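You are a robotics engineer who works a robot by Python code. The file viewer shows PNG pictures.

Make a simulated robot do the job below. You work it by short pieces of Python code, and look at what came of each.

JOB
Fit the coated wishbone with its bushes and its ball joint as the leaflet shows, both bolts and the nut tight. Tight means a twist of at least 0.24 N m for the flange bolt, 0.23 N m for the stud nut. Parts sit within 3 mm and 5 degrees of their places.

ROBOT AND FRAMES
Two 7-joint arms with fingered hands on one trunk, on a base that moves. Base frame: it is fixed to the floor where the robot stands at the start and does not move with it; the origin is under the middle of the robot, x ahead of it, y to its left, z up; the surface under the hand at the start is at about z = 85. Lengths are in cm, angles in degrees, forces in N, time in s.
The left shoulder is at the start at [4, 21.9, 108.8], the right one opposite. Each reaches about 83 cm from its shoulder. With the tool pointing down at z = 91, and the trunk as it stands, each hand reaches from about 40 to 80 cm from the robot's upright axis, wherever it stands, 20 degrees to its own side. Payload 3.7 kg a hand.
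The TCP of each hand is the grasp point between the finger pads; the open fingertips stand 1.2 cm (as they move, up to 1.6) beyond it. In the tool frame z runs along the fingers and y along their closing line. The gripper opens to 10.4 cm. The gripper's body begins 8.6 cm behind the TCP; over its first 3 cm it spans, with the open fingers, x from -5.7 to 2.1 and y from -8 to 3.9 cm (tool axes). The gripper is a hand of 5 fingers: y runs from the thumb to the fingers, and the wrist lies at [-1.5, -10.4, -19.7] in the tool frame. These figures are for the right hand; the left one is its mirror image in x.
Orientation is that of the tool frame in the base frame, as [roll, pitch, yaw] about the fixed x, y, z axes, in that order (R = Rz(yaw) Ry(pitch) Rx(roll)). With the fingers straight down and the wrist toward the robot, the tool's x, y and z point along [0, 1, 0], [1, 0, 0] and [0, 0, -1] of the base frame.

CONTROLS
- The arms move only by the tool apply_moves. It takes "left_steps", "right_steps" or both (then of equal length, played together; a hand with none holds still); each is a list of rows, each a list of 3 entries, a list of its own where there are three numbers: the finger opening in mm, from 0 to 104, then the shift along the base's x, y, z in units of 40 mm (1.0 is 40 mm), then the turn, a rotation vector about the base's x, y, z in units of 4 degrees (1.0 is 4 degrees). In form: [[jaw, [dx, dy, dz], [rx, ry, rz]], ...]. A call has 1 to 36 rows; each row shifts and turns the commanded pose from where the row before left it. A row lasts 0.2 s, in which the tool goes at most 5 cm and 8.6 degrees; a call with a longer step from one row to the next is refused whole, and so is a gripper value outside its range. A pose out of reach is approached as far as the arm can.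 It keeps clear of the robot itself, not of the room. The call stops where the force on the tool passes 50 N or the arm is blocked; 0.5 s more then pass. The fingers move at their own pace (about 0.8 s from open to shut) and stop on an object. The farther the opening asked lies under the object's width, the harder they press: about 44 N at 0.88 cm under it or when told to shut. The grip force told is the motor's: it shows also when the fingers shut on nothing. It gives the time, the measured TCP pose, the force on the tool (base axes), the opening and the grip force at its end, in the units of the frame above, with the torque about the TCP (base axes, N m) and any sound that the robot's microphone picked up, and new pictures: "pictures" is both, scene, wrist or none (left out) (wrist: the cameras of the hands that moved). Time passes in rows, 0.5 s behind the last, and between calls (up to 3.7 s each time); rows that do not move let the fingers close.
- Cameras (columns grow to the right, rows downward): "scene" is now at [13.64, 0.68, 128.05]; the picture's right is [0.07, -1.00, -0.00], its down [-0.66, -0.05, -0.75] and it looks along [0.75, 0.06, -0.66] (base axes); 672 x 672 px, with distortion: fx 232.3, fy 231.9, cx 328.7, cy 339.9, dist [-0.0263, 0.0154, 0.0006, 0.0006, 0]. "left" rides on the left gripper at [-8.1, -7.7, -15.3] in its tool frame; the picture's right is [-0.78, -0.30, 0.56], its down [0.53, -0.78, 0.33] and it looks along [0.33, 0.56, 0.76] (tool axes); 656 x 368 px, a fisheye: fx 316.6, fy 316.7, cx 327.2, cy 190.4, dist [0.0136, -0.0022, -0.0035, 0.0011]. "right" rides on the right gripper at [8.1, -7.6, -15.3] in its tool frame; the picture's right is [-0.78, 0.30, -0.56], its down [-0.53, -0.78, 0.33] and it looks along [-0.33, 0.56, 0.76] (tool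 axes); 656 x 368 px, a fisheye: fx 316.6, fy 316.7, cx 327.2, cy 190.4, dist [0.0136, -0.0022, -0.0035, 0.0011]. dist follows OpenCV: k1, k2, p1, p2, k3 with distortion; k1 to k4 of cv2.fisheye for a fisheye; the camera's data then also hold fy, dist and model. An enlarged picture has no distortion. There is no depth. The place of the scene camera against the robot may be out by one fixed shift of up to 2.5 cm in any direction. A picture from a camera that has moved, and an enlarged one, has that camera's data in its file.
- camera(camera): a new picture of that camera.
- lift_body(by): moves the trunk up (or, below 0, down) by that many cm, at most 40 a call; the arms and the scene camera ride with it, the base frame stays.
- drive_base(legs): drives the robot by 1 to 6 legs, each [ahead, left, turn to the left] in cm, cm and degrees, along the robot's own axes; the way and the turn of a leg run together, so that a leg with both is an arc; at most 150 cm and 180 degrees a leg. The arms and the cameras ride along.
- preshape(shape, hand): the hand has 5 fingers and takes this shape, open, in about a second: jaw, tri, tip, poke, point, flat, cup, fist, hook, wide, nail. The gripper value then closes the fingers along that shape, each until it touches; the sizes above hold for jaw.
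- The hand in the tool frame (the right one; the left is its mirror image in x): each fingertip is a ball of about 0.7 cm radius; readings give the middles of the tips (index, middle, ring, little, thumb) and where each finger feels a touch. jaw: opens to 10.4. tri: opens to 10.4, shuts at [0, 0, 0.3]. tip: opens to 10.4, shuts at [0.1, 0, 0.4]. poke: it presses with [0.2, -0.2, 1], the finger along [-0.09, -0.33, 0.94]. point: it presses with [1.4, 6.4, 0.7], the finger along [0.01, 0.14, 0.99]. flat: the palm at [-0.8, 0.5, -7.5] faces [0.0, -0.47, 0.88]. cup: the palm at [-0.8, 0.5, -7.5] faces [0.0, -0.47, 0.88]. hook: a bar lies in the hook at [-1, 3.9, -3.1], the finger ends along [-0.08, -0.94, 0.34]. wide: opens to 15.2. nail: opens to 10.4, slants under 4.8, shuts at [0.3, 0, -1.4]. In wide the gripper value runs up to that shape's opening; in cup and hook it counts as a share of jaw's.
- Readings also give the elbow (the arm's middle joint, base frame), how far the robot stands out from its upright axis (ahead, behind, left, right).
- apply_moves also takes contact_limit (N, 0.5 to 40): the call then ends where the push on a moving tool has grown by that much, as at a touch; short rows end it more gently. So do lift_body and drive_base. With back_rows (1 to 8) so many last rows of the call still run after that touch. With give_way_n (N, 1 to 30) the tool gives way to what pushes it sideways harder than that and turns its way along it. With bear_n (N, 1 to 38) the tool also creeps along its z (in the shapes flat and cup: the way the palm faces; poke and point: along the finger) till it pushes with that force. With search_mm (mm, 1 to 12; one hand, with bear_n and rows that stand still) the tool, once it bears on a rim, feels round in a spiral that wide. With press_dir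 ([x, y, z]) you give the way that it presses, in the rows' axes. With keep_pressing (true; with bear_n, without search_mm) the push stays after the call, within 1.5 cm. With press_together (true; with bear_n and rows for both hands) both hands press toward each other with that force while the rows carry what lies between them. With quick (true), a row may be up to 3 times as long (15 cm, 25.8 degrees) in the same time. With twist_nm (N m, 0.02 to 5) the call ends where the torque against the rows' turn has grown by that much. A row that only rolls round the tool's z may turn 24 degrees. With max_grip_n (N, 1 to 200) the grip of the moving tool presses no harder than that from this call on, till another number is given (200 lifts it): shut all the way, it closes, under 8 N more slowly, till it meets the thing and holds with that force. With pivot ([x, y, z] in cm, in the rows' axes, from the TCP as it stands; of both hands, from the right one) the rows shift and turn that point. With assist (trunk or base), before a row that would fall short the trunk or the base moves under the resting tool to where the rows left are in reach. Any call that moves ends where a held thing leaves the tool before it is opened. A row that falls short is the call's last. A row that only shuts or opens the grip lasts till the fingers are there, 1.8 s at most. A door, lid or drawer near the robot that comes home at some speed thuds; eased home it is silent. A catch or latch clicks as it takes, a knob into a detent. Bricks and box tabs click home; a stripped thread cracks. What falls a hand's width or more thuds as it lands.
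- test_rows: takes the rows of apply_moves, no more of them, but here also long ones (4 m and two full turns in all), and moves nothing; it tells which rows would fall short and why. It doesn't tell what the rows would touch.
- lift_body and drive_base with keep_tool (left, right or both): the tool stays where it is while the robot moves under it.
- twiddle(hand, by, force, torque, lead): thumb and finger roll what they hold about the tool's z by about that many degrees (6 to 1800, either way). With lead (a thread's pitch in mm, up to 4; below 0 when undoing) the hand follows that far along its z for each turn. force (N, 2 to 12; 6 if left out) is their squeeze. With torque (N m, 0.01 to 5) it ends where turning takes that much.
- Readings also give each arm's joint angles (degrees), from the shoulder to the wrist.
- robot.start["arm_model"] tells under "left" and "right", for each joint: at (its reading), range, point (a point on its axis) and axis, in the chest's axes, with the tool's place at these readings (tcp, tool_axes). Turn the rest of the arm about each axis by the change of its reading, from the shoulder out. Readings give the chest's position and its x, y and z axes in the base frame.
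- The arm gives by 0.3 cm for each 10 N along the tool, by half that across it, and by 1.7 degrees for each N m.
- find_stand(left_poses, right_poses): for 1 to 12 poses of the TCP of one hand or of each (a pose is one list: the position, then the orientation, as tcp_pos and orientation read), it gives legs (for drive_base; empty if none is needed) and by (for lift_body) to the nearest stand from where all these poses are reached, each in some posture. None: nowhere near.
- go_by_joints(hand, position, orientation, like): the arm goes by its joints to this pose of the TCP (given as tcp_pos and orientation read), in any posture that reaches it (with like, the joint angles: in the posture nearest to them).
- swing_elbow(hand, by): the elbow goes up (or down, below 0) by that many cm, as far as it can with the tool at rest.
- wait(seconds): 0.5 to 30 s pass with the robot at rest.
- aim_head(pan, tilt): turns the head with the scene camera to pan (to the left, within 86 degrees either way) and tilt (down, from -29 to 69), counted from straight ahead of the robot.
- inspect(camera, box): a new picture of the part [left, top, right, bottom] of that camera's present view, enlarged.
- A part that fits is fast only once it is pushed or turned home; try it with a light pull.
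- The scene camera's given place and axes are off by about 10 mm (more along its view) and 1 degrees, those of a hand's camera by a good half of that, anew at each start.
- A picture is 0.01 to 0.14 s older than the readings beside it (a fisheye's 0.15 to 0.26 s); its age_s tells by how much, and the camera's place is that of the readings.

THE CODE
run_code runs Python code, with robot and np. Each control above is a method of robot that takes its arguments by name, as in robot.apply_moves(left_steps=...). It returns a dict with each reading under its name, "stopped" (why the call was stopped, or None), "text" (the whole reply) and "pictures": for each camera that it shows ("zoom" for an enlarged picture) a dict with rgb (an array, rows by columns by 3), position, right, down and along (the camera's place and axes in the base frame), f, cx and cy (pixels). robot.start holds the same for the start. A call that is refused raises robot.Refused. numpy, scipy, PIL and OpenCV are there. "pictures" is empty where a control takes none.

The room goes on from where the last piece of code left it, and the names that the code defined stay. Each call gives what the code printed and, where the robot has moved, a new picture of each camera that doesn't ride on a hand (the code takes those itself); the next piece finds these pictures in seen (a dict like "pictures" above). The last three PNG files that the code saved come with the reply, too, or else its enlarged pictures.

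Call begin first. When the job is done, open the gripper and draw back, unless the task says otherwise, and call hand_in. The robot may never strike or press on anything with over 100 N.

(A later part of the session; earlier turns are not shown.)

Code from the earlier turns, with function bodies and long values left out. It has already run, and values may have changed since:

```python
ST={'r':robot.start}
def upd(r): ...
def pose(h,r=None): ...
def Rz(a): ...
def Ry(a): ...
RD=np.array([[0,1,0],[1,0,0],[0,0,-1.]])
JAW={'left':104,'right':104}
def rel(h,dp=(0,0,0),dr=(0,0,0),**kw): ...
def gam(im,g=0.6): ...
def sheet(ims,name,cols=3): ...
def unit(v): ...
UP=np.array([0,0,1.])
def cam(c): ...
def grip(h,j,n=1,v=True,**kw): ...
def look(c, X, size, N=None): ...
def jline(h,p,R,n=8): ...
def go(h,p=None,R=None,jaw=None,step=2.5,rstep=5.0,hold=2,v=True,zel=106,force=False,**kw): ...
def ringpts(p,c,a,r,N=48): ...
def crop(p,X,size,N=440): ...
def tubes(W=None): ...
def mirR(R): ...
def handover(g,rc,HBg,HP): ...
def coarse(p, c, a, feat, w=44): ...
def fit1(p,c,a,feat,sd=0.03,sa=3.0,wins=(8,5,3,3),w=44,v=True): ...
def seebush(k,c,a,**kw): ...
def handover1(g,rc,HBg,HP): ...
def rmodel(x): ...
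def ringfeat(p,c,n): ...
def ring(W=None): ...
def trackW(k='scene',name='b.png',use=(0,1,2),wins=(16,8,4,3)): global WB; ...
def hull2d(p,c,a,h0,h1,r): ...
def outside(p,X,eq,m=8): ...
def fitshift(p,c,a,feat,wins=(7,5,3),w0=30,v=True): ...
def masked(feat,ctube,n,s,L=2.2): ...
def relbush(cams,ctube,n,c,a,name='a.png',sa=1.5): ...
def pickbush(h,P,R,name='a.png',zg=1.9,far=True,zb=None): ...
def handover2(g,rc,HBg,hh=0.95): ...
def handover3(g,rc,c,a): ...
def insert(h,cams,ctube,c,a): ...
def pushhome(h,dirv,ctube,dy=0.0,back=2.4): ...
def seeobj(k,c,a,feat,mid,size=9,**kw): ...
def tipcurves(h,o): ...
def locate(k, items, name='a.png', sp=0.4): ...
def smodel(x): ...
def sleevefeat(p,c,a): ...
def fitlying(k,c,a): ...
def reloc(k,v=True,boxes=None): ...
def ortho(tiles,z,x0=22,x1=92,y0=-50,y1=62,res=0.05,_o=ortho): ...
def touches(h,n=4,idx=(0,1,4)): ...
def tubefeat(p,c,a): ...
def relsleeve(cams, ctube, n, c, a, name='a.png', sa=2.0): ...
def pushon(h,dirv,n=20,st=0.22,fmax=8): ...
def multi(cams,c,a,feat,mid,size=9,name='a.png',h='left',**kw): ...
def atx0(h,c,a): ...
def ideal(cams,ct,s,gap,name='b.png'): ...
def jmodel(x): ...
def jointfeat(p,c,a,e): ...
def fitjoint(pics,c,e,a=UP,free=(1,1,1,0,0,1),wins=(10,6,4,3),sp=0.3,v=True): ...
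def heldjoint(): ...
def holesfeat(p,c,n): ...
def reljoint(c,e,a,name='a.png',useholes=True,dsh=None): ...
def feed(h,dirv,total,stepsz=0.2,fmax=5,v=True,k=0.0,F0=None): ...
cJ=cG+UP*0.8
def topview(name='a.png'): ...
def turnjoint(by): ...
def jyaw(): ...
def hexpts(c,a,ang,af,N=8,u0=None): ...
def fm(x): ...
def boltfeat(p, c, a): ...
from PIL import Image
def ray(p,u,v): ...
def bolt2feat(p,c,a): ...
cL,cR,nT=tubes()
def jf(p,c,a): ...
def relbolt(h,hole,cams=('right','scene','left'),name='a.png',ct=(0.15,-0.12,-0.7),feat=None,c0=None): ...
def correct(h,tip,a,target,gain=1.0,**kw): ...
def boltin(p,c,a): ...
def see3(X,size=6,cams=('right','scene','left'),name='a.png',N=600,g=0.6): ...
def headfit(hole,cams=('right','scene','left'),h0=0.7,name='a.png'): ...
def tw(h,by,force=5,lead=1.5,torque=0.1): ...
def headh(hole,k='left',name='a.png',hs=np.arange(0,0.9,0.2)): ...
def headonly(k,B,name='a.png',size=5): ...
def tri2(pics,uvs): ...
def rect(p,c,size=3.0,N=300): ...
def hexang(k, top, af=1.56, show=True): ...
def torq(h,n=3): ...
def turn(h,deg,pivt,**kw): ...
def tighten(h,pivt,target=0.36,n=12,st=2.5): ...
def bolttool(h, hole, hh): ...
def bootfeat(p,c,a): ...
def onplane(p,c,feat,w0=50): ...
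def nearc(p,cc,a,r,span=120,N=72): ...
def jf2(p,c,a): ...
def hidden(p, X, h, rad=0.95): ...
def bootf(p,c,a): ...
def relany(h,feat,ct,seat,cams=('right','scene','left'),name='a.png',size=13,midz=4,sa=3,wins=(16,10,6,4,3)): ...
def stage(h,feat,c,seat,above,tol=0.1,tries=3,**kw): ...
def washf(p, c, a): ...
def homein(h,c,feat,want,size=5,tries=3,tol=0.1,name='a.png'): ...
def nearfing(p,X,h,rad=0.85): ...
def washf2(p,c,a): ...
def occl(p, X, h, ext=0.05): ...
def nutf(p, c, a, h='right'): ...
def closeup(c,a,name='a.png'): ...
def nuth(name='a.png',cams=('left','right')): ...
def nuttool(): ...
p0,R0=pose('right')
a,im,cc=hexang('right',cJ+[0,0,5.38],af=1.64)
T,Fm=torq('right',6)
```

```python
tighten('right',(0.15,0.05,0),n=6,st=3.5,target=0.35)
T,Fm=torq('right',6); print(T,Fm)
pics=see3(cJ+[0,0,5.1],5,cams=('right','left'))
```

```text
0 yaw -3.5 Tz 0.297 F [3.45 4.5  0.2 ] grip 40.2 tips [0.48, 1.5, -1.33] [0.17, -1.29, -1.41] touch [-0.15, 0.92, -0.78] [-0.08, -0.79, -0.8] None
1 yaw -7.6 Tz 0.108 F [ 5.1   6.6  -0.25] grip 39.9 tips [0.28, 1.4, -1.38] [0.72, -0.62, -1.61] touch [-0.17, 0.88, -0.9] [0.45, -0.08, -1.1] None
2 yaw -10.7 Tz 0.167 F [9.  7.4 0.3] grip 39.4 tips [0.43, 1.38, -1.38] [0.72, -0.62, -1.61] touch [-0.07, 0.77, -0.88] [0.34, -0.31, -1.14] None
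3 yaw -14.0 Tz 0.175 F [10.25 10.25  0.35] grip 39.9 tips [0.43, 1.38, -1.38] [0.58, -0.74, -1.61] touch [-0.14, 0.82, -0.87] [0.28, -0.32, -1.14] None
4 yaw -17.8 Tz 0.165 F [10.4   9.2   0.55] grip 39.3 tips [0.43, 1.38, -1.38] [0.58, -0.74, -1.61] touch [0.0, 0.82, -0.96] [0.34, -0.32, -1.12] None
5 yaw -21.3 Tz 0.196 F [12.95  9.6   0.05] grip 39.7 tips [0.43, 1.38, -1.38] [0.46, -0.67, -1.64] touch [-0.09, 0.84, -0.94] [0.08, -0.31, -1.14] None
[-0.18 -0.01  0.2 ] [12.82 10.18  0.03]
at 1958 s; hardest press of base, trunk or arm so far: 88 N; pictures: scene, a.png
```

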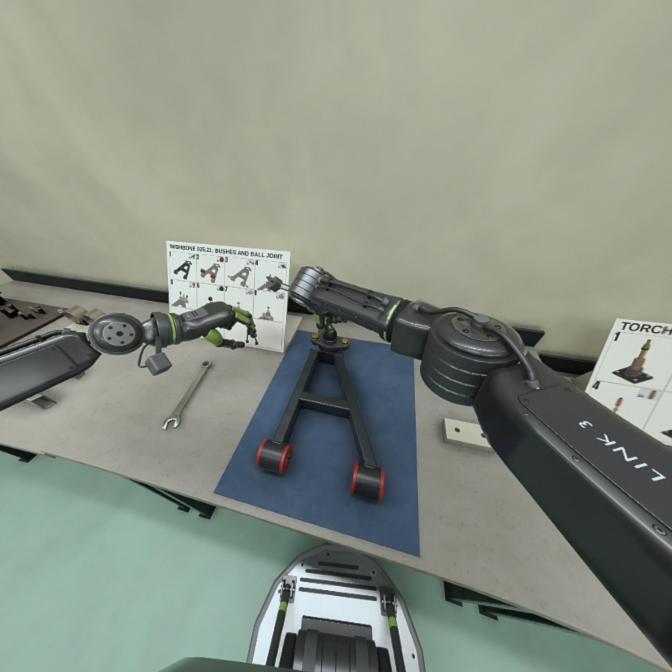

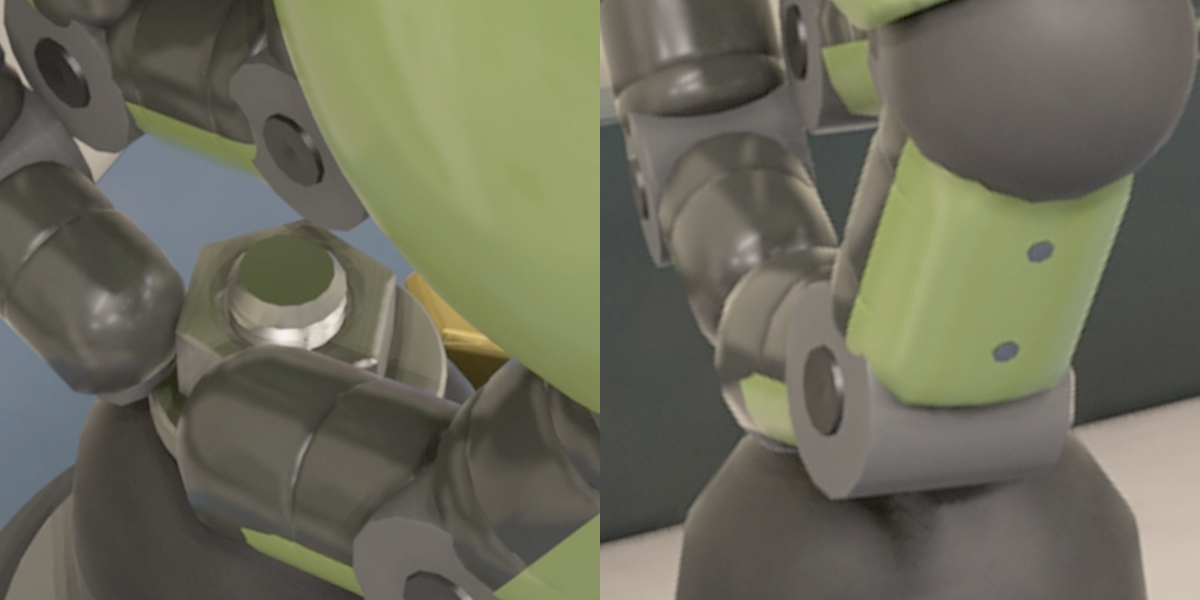

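```python
grip('right',30,n=2)
print(torq('right',2))
rel('right',(0,0,2.0),hold=1,step=0.7)
p0,R0=pose('right')
go('right',p0,Rz(10)@RD,rstep=4)
a,e,im=nuttool()
pics=see3(cJ+[0,0,3.8],12,cams=('right','left','scene'))
Image.fromarray(im).save('b.png')
```

```text
R p [73.72, 7.56, 94.77] o [179.9, 0.0, 68.1] F [2.45, 1.51, 0.68] T [-0.01, 0.04, -0.03] open 2.98 grip 0.0 q [84, -15, -92, 36, 51, -75, 80] elb 118
   tips [[0.25, 2.19, -1.39], [-0.91, -0.4, -4.72], [-2.56, -0.74, -5.5], [-3.63, -0.83, -6.22], [0.18, -2.28, -1.46]]
(array([-0.02, -0.02, -0.01]), array([ 0.25, -0.15,  0.1 ]))
R p [73.42, 7.29, 97.03] o [179.9, 0.0, 68.1] F [-0.9, -0.3, 0.0] T [0.01, 0.01, -0.02] open 2.98 grip 0.1 q [86, -12, -91, 40, 51, -78, 80] elb 118
R p [73.48, 7.39, 96.99] o [179.9, 0.0, 100.1] F [-0.08, -0.09, -0.03] T [-0.01, -0.03, 0.01] open 2.98 grip 0.0 q [85, -1, -89, 54, 57, -63, 53] elb 118
hex 11.503844571365375 nut top in tool [-0.1  -0.04  0.51] shift [ 0.16 -0.15  0.12]
at 1965 s; hardest press of base, trunk or arm so far: 88 N; pictures: scene, a.png, b.png
```

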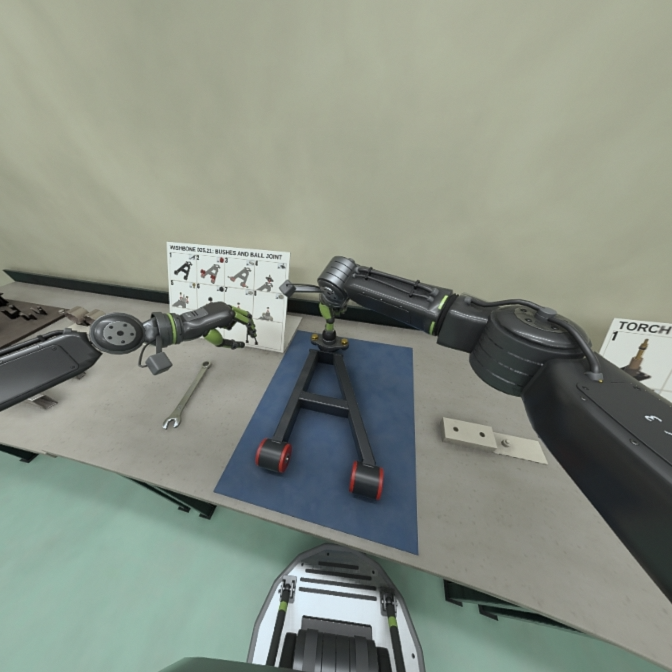

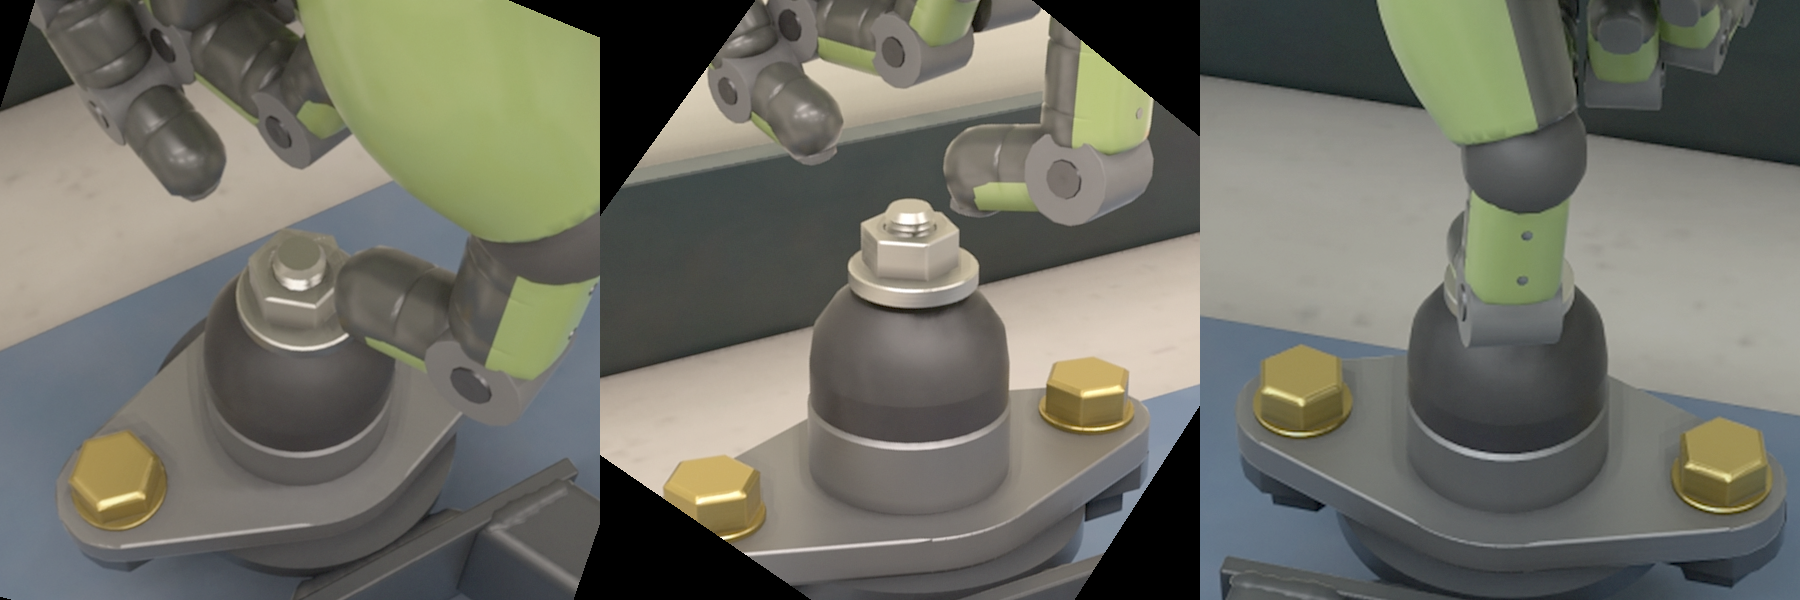

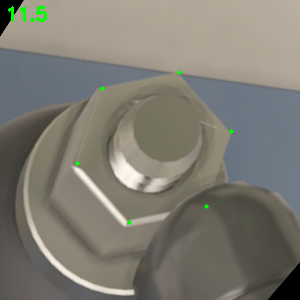

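```python
ds=[]
for k in ('left','scene'):
    mid=cJ+[0,0,3.8]; q=crop(look(k,mid,13.5),mid,11.5,760); ds.append(fitshift(q,cJ,UP,jf2,w0=24,v=False)['position']-q['position'])
print(ds)
cJ=cJ-0.18*nT; hR=cJ-4.47*nT; hL=cJ+4.47*nT
a,e,im=nuttool()
p0,R0=pose('right')
go('right',p0+R0@np.array([e[0]-0.48,e[1]+0.03,0])+[0,0,-1.45],Rz(9)@RD,step=0.5)
a,e,im=nuttool()
p0,R0=pose('right')
if np.hypot(e[0]-0.48,e[1]+0.03)>0.1:
    rel('right',R0@np.array([e[0]-0.48,e[1]+0.03,0])*0.8,hold=1); a,e,im=nuttool()
grip('right',20)
feed('right',-UP,0.9,stepsz=0.1,fmax=1.4)
print(ST['r'].get('right_touch'),pose('right')[0])
grip('right',0,max_grip_n=8)
touches('right',n=4)
pics=see3(cJ+[0,0,5.1],5,cams=('right','left'))
```

```text
[array([ 0.09,  0.16, -0.05]), array([0.04, 0.18, 0.06])]
hex 11.474165173724828 nut top in tool [-0.11 -0.02  0.54] shift [ 0.1  -0.3   0.15]
R p [73.58, 6.82, 95.5] o [-179.9, 0.0, 99.0] F [0.06, 0.17, 0.26] T [-0.03, -0.02, 0.0] open 2.98 grip 0.1 q [84, -1, -90, 53, 56, -62, 54] elb 117
hex 11.33099764805751 nut top in tool [ 0.38 -0.14 -0.96] shift [ 0.16 -0.18  0.14]
R p [73.65, 6.7, 95.54] o [-179.9, 0.0, 99.0] F [-0.1, 0.2, 0.4] T [-0.02, 0.01, 0.0] open 2.98 grip 0.1 q [84, 0, -90, 54, 55, -62, 54] elb 118
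hex 11.369789910282213 nut top in tool [ 0.53  0.   -0.98] shift [-0.02 -0.25  0.08]
R p [73.64, 6.71, 95.56] o [-179.9, 0.0, 99.0] F [-0.38, -0.05, 0.03] T [-0.01, 0.02, 0.0] open 1.94 grip 0.0 q [84, 0, -90, 54, 55, -62, 54] elb 118
   tips [[0.3, 1.7, -1.27], [-0.82, -0.39, -4.76], [-2.51, -0.69, -5.6], [-3.66, -0.79, -6.26], [0.3, -1.72, -1.5]]
 0.07:0.1(-0.1,-0.2) 0.19:-0.2(-0.1,0.1) 0.23:-0.1(0.3,0.1) 0.31:-0.0(-0.3,0.2) 0.51:0.3(-0.2,0.0) 0.54:-0.0(0.2,0.1) 0.65:-0.2(0.1,0.1) 0.69:-2.2(0.2,-0.3)
[None, None, None, None, [-0.12, -1.23, -0.84]] [73.66  6.78 94.87]
R p [73.75, 6.69, 94.89] o [-180.0, 0.0, 99.0] F [1.72, -0.16, 1.82] T [0.02, 0.02, -0.01] open 1.64 grip 7.8 q [83, 0, -90, 54, 55, -62, 54] elb 117
   right_touch : [[0.34, 1.18, -0.62], None, None, None, [0.18, -1.03, -1.45]]
   tips [[0.32, 1.64, -1.3], [-0.81, -0.47, -5.21], [-2.53, -0.67, -6.03], [-3.61, -0.83, -6.54], [0.34, -1.5, -1.61]]
  touch [[0.29, 1.2, -0.7], [nan, nan, nan], [0.19, -1.03, -1.34]] tips [[0.32, 1.64, -1.3], [-0.81, -0.26, -5.82], [0.34, -1.5, -1.61]] open 1.58 grip 8.2 F [2.94 0.62 1.24]
at 1980 s; hardest press of base, trunk or arm so far: 88 N; pictures: scene, a.png
```

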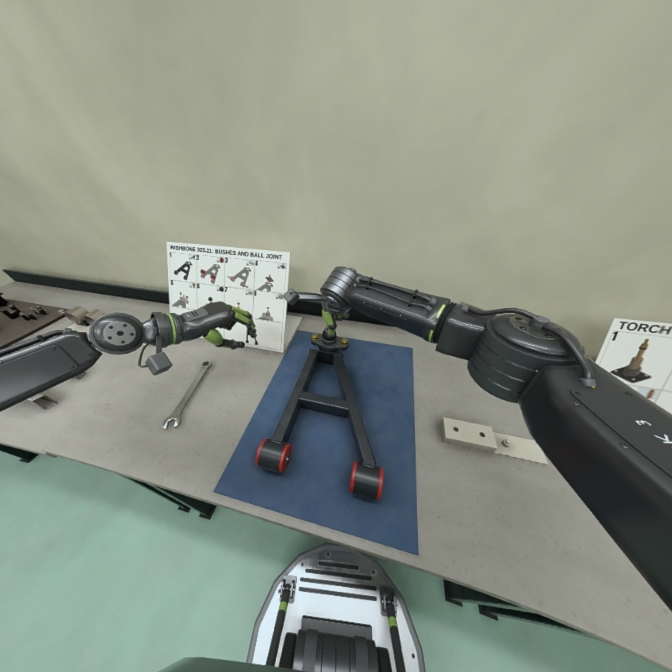

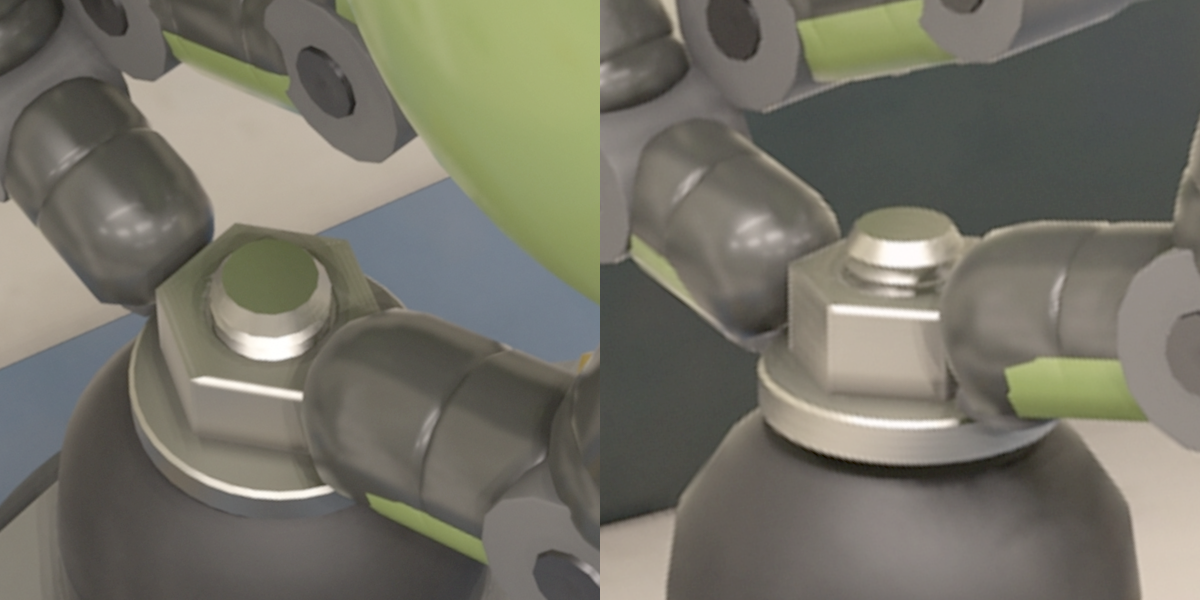

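```python
grip('right',20)
rel('right',(0.03,0.03,0.16),hold=2)
grip('right',0,max_grip_n=8)
touches('right',n=4)
pics=see3(cJ+[0,0,5.1],5,cams=('right','left'))
```

```text
R p [73.6, 6.77, 94.87] o [-179.9, 0.0, 99.0] F [1.13, 0.12, 1.37] T [-0.01, 0.05, 0.0] open 1.93 grip 0.0 q [83, 0, -90, 54, 55, -62, 54] elb 117
   right_touch : [None, None, None, None, [-0.06, -1.09, -0.89]]
   tips [[0.35, 1.82, -1.3], [-0.78, -0.2, -5.93], [-2.56, -0.53, -6.55], [-3.73, -0.51, -7.15], [0.19, -1.61, -1.62]]
R p [73.79, 6.85, 95.0] o [-179.9, 0.0, 99.0] F [-0.57, -0.19, 0.23] T [0.0, 0.01, 0.0] open 1.93 grip 0.0 q [83, -1, -90, 53, 55, -62, 54] elb 117
R p [73.79, 6.82, 95.04] o [-180.0, 0.0, 99.0] F [-0.43, -0.06, 0.22] T [0.0, -0.03, 0.01] open 1.27 grip 7.9 q [83, -1, -90, 53, 55, -62, 54] elb 117
   right_touch : [[0.01, 0.81, -1.02], None, None, None, [0.18, -0.99, -1.44]]
   tips [[0.32, 1.27, -1.54], [-0.75, -0.45, -5.38], [-2.58, -0.68, -6.16], [-3.59, -0.84, -6.63], [0.21, -1.45, -1.53]]
  touch [[0.03, 0.81, -0.99], [nan, nan, nan], [0.2, -0.88, -1.4]] tips [[0.32, 1.27, -1.54], [-0.77, -0.23, -5.83], [0.21, -1.45, -1.53]] open 1.26 grip 8.3 F [-0.53 -0.81  1.  ]
at 1985 s; hardest press of base, trunk or arm so far: 88 N; pictures: scene, a.png
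```

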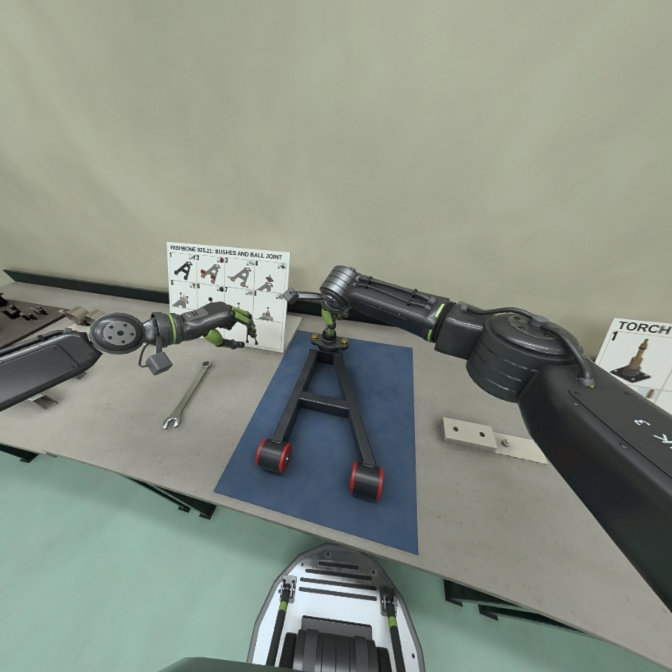

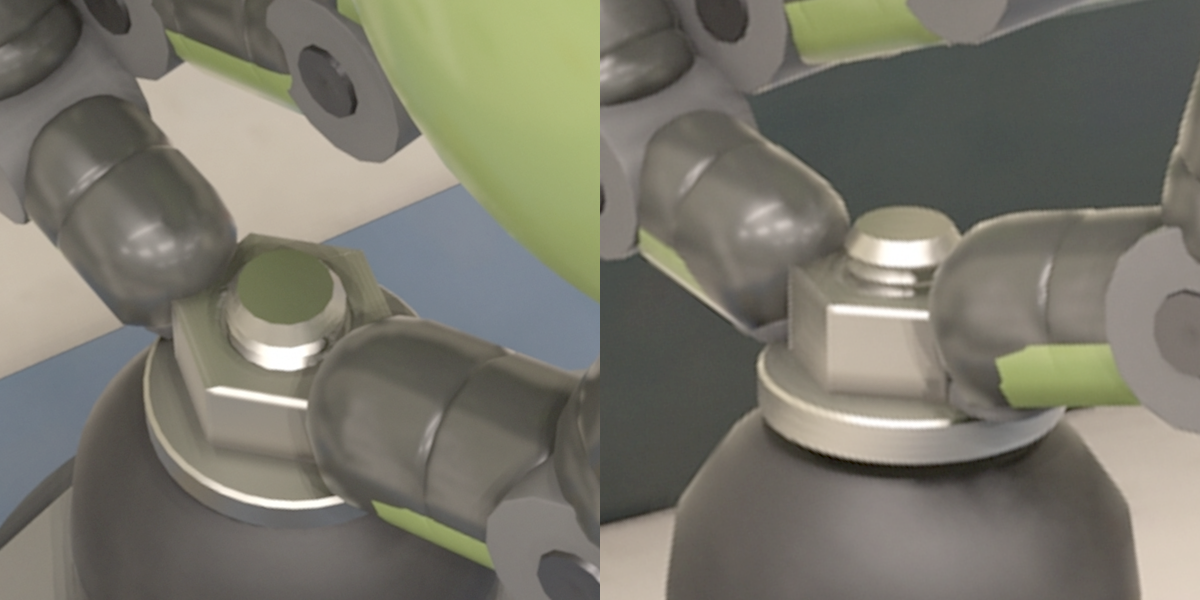

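```python
def tighten2(h,pivt,target=0.34,n=10,st=2.5):
    best=-1; lat=np.zeros(3)
    for i in range(n):
        p0,R0=pose(h)
        rows=[[JAW[h],(lat/8).tolist(),[0,0,-st/2/4]]]*2
        r=robot.apply_moves(**{h+'_steps':rows},pivot=[float(x) for x in R0@np.array(pivt)]); upd(r)
        T,Fm=torq(h,4); r=ST['r']; p0,R0=pose(h)
        Tz=T[2]-np.cross(R0@np.array(pivt)/100,Fm)[2]; tc=r.get(h+'_touch',[None]*5)
        print(i,'yaw %.1f'%(r[h+'_orientation'][2]-90),'Tz %.3f'%Tz,'F',Fm,'grip',r[h+'_grip_force'],'tips',r[h+'_fingertips'][0],r[h+'_fingertips'][4],'touch',tc[0],tc[4],r.get('heard'))
        lat=np.array([Fm[0],Fm[1],0])*0.015; best=max(best,Tz)
        if Tz>target or tc[0] is None or tc[4] is None or Tz<best-0.09 or np.hypot(Fm[0],Fm[1])>8: break
    return Tz
grip('right',0,max_grip_n=43)
touches('right',n=3)
print(torq('right'))
tighten2('right',(0.15,-0.04,0),n=10,st=2.5,target=0.33)
pics=see3(cJ+[0,0,5.1],5,cams=('right','left'))
```

```text
R p [73.77, 6.82, 95.04] o [-180.0, 0.0, 99.1] F [-0.64, -0.22, 0.88] T [0.0, -0.07, 0.04] open 1.16 grip 42.4 q [83, -1, -90, 53, 55, -62, 54] elb 117
   right_touch : [[-0.12, 0.8, -0.79], None, None, None, [0.01, -0.9, -0.99]]
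   tips [[0.32, 1.27, -1.54], [-0.82, -0.3, -5.65], [-2.54, -0.48, -6.35], [-3.69, -0.5, -7.02], [0.25, -1.37, -1.48]]
  touch [[-0.13, 0.84, -0.82], [nan, nan, nan], [-0.02, -0.94, -0.99]] tips [[0.41, 1.31, -1.31], [-0.76, -0.22, -5.84], [0.25, -1.37, -1.48]] open 1.09 grip 42.9 F [-2.52 -0.46  1.41] 
(array([ 0.  , -0.02,  0.02]), array([-2.5 , -1.07,  1.7 ]))
0 yaw 6.4 Tz 0.078 F [-2.27  2.23  0.93] grip 43.2 tips [0.41, 1.31, -1.31] [0.25, -1.37, -1.48] touch [-0.1, 0.77, -0.83] [-0.07, -0.86, -0.93] None
1 yaw 4.2 Tz 0.165 F [-2.05  1.9   2.4 ] grip 42.6 tips [0.41, 1.31, -1.31] [0.06, -1.36, -1.52] touch [-0.08, 0.78, -0.74] [0.19, -0.94, -1.08] None
2 yaw 2.0 Tz 0.272 F [-1.25  2.08  0.9 ] grip 43.3 tips [0.43, 1.39, -1.28] [0.06, -1.36, -1.52] touch [-0.1, 0.79, -0.83] [0.3, -0.85, -1.04] None
3 yaw -0.4 Tz 0.303 F [0.17 1.82 2.97] grip 43.3 tips [0.43, 1.39, -1.28] [0.08, -1.38, -1.51] touch [-0.05, 0.92, -0.77] [0.33, -0.92, -1.01] None
4 yaw -3.0 Tz 0.366 F [0.45 0.85 3.  ] grip 42.7 tips [0.43, 1.39, -1.28] [0.05, -1.39, -1.55] touch [-0.14, 0.87, -0.79] [0.19, -0.95, -1.03] None
at 2003 s; hardest press of base, trunk or arm so far: 88 N; pictures: scene, a.png
```

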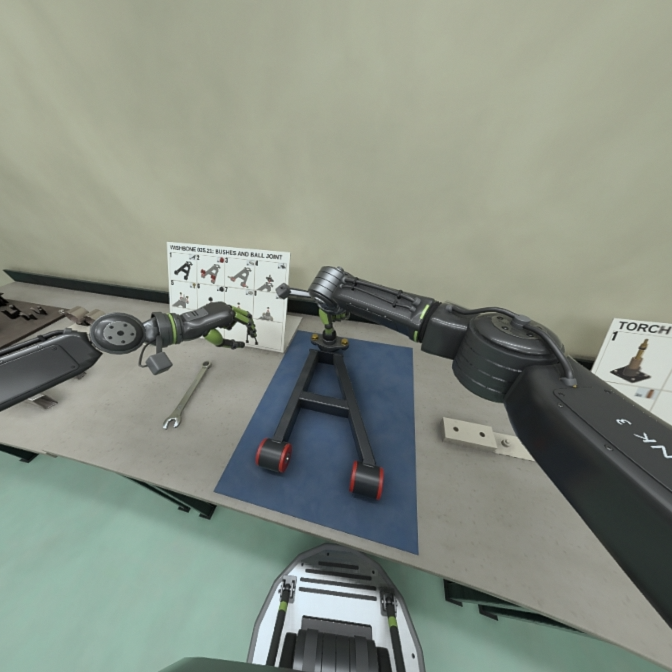

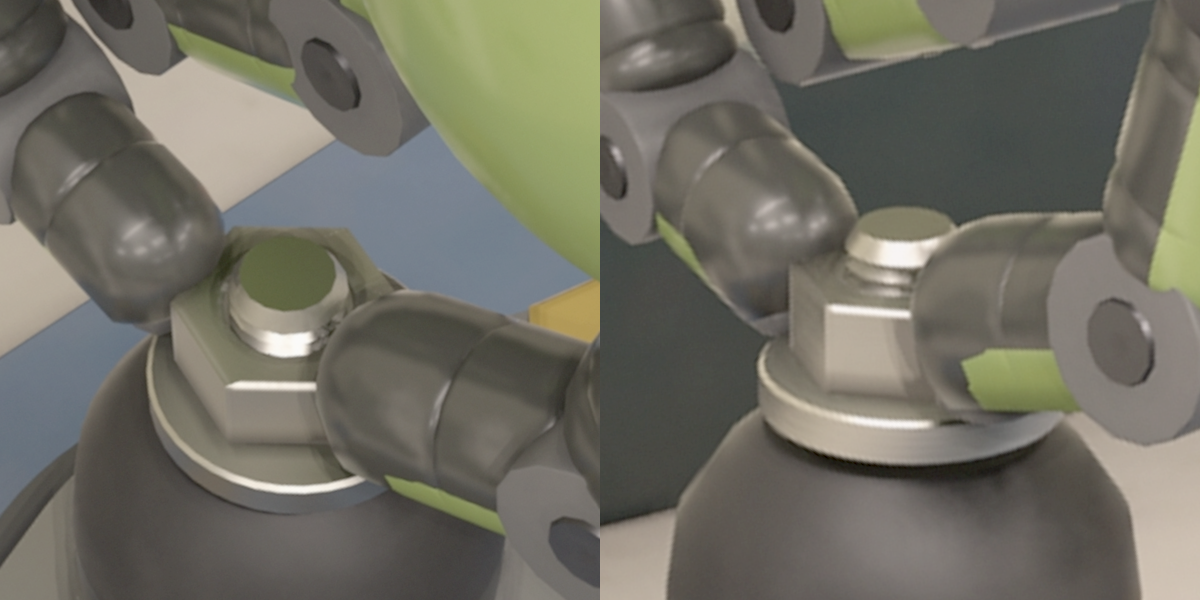

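```python
T,Fm=torq('right',6); print(T,Fm)
grip('right',32,n=2)
print(torq('right',3))
rel('right',(0,0,2.0),hold=0,step=0.7)
go('right',hR+np.array([0,-1.0,10.5]),Rz(-5)@RD)
ims=[]
for nm,X,af in (('left bolt',hL+[0,0,0.97],1.56),('nut',cJ+[0,0,5.38],1.64),('right bolt',hR+[0,0,0.97],1.56)):
    a,im,cc=hexang('right',X,af=af); print(nm,a); ims.append(im)
sheet(ims,'a.png',3)
pics=see3(cJ+[0,0,2.3],14,cams=('left','right'),name='b.png',N=800)
```

```text
[ 0.02 -0.05  0.4 ] [0.37 0.47 2.57]
R p [73.54, 6.91, 94.99] o [-179.7, 0.2, 86.3] F [0.14, 0.38, 1.02] T [-0.04, 0.02, 0.01] open 3.25 grip 0.0 q [83, -5, -90, 50, 51, -68, 66] elb 117
   tips [[0.23, 2.35, -1.34], [-0.77, -0.37, -4.81], [-2.5, -0.66, -5.62], [-3.54, -0.83, -6.23], [0.04, -2.45, -1.47]]
(array([-0.  , -0.  , -0.01]), array([ 0.4 , -0.23, -0.23]))
R p [73.71, 7.0, 96.98] o [-179.8, 0.2, 86.3] F [0.4, -0.2, -1.7] T [0.02, -0.02, 0.0] open 3.2 grip 0.1 q [87, -5, -91, 50, 55, -70, 66] elb 119
R p [72.91, 1.69, 101.79] o [179.7, -0.4, 85.2] F [-0.05, -0.3, -0.11] T [-0.01, -0.01, 0.04] open 3.2 grip 0.1 q [90, 7, -88, 65, 56, -75, 68] elb 121
left bolt 41.70962850942446
nut 6.7723803092310915
right bolt 37.50188604501466
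at 2011 s; hardest press of base, trunk or arm so far: 88 N; pictures: scene, a.png, b.png
```

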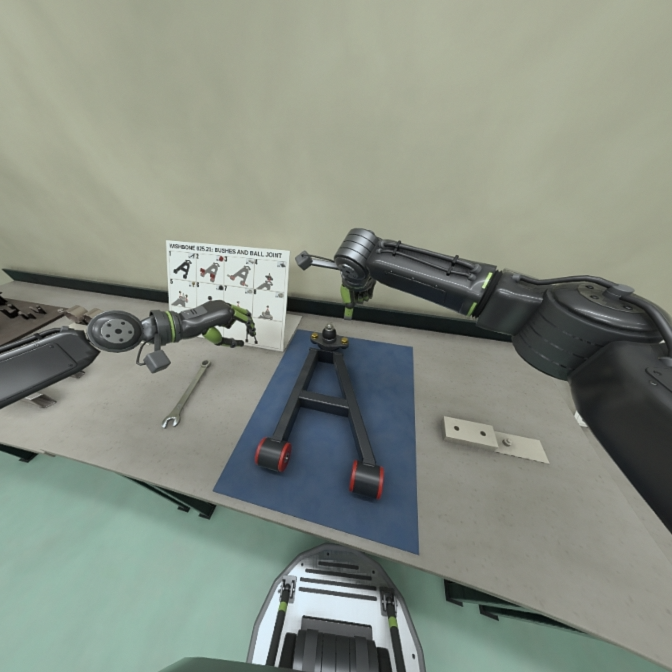

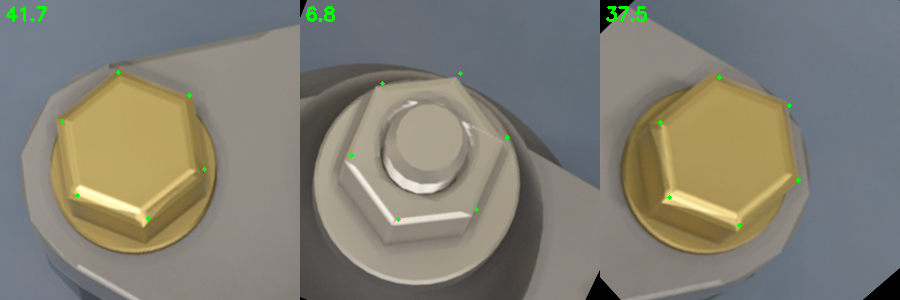

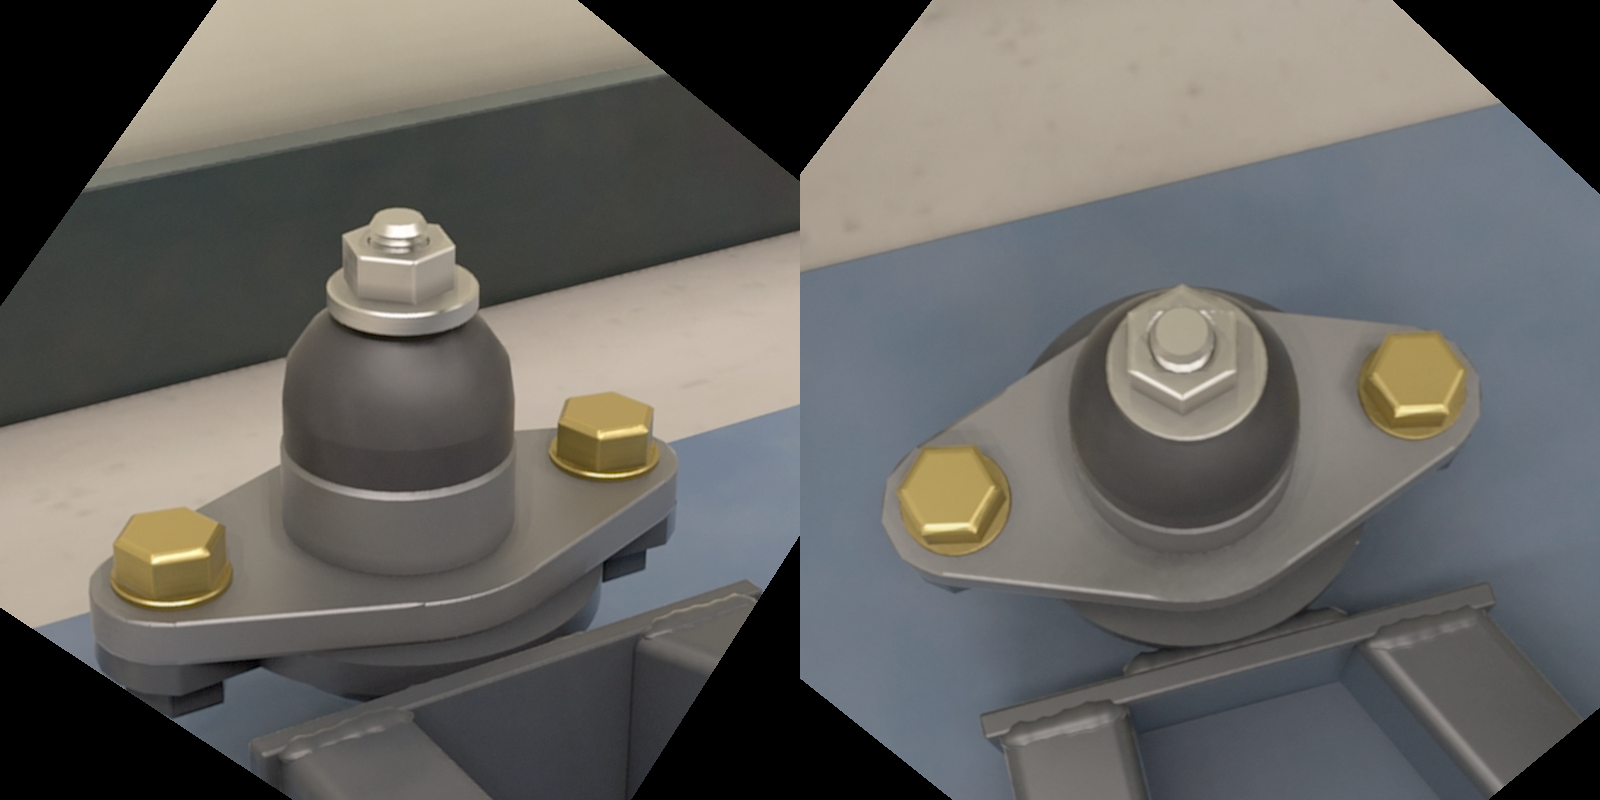

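```python
cL,cR,nT=tubes(); print(cL,cR)
ims=[gam(crop(look('scene',c,12),c,10,640)['rgb'],0.6) for c in (cL,cR)]
sheet(ims,'a.png',2)
for p_,R_ in ((np.array([44,-20,101.]),Rz(75)@Ry(-10)@RD),(np.array([44,-2,100.]),Rz(-40)@RD),(np.array([46,4,100.]),Rz(-40)@RD)):
    print(jline('right',p_,R_,n=4))
```

```text
[41.45 15.56 88.19] [38.64 -3.12 88.19]
[[ 88.69  29.17 -87.46  96.2   56.96 -67.56  58.93   0.01   0.05 119.87]
 [ 86.69  48.88 -86.61 114.49  65.21 -55.3   38.72   0.01   0.06 119.3 ]
 [ 82.78  67.21 -83.93 123.91  86.75 -46.12   2.81   0.02   0.13 118.94]
 [ 78.55  82.84 -81.65 126.77 116.34 -49.54 -41.95   0.02   0.15 119.63]]
[[  90.56   12.07  -89.44   85.17   53.37  -88.46   87.59    0.01    0.05  120.74]
 [  90.54   13.76  -90.09  100.54   54.98 -101.31  106.13    0.01    0.04  120.7 ]
 [  91.23   12.59  -91.48  112.65   61.45 -112.    126.37    0.01    0.04  121.03]
 [  99.31    7.98  -98.52  122.25   77.18 -112.    151.97    0.01    0.06  125.23]]
[[  90.6     9.13  -89.47   81.59   53.39  -88.04   87.08    0.01    0.04  120.75]
 [  90.53    8.17  -90.08   93.71   54.79 -100.61  105.1     0.01    0.03  120.69]
 [  90.52    4.65  -90.77  102.45   60.17 -111.55  123.86    0.01    0.03  120.65]
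 [  97.96   -1.48  -97.33  108.47   75.87 -112.    147.28    0.01    0.05  124.52]]
at 2011 s; hardest press of base, trunk or arm so far: 88 N; pictures: a.png
```

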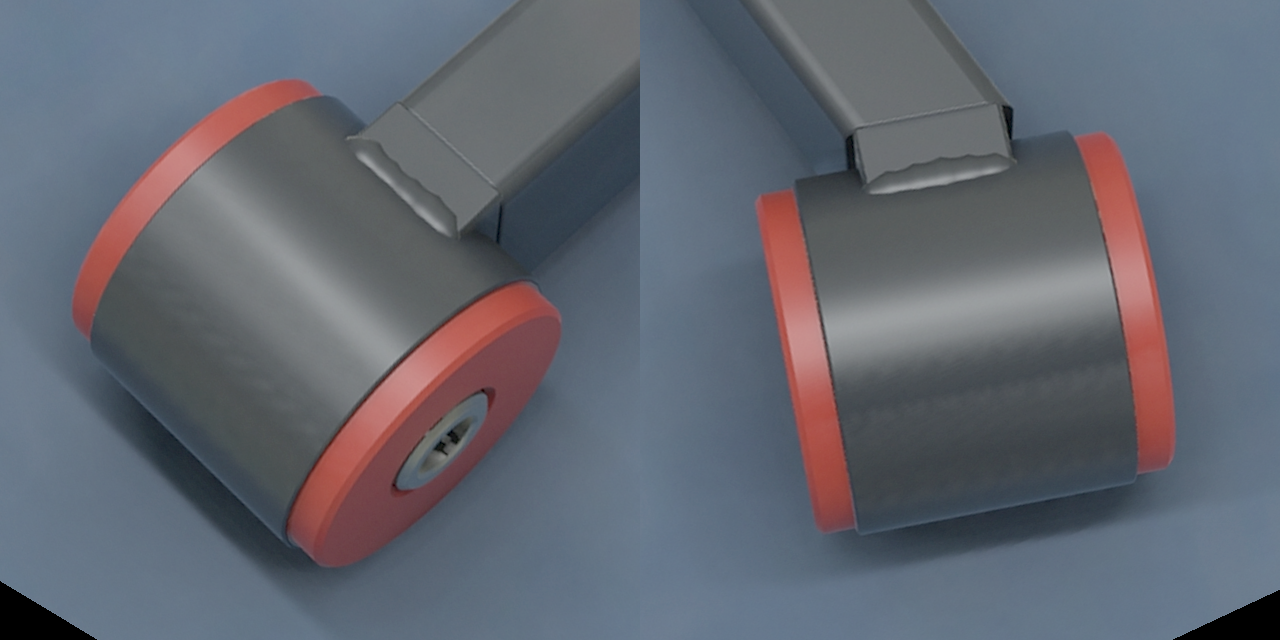

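```python
go('right',np.array([44,-20,101.]),Rz(75)@Ry(-10)@RD)
full=cam('right')
ims=[gam(crop(look('right',c,12,full),c,10,640)['rgb'],0.6) for c in (cR-1.5*nT,cL-1.5*nT)]
sheet(ims,'a.png',2)
```

```text
R p [43.95, -20.01, 100.9] o [170.0, -0.1, 165.2] F [-0.23, -0.32, 0.04] T [0.01, -0.05, 0.02] open 3.2 grip 0.1 q [79, 82, -83, 127, 116, -49, -42] elb 120
at 2018 s; hardest press of base, trunk or arm so far: 88 N; pictures: scene, a.png
```

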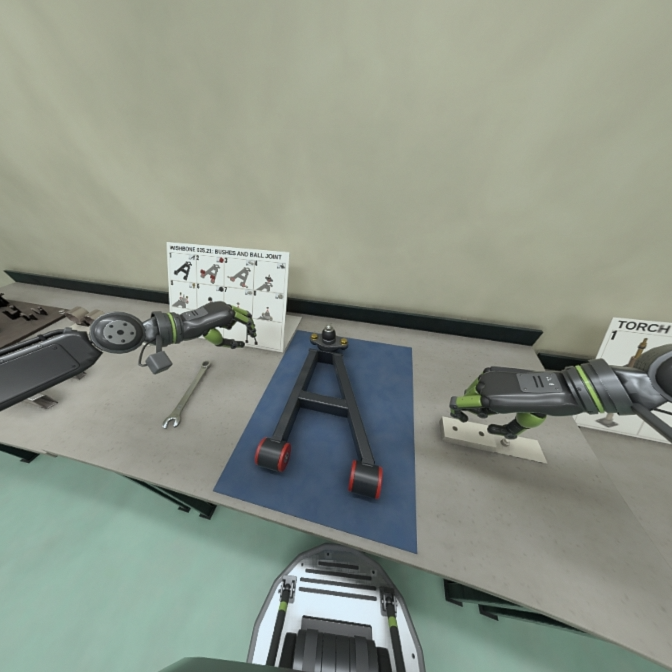

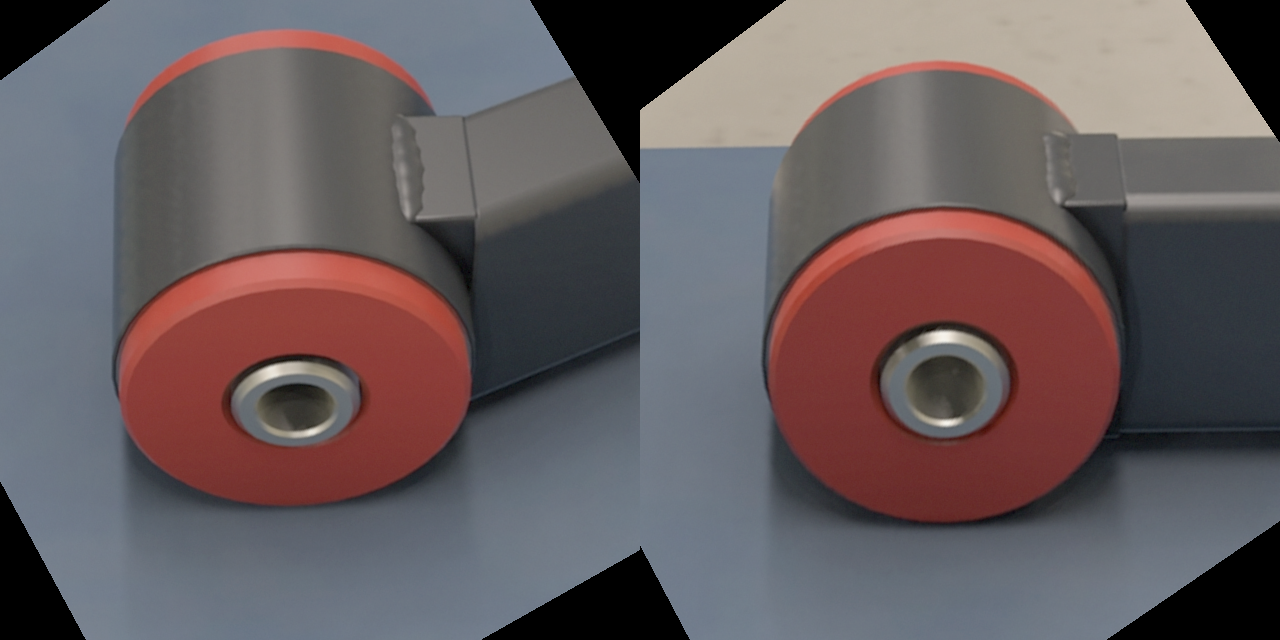

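```python
def endoff(k,c,s,half,name=None):
    # axial overhang of a sleeve end over the bush face on side s (+1 left, -1 right) of the tube at c
    f0=c+s*nT*half; q=crop(look(k,f0,9),f0,7,800); a=s*nT
    def face(p,cc,a_): return [ringpts(p,cc,a,2.55,48)+(0,'g')]
    return q,f0
q,f0=endoff('scene',cL,-1,3.05)
q2,f2=endoff('right',cL,-1,3.05)
q3,f3=endoff('right',cR,-1,3.05)
sheet([gam(x['rgb'],0.6)[100:700,100:700] for x in (q,q2,q3)],'a.png',3)
print([unit(x['position']-f)@(-nT) for x,f in ((q,f0),(q2,f2),(q3,f3))])
```

```text
[np.float64(0.2422644370766757), np.float64(0.8380958510010115), np.float64(0.6381125793944372)]
at 2018 s; hardest press of base, trunk or arm so far: 88 N; pictures: a.png
```

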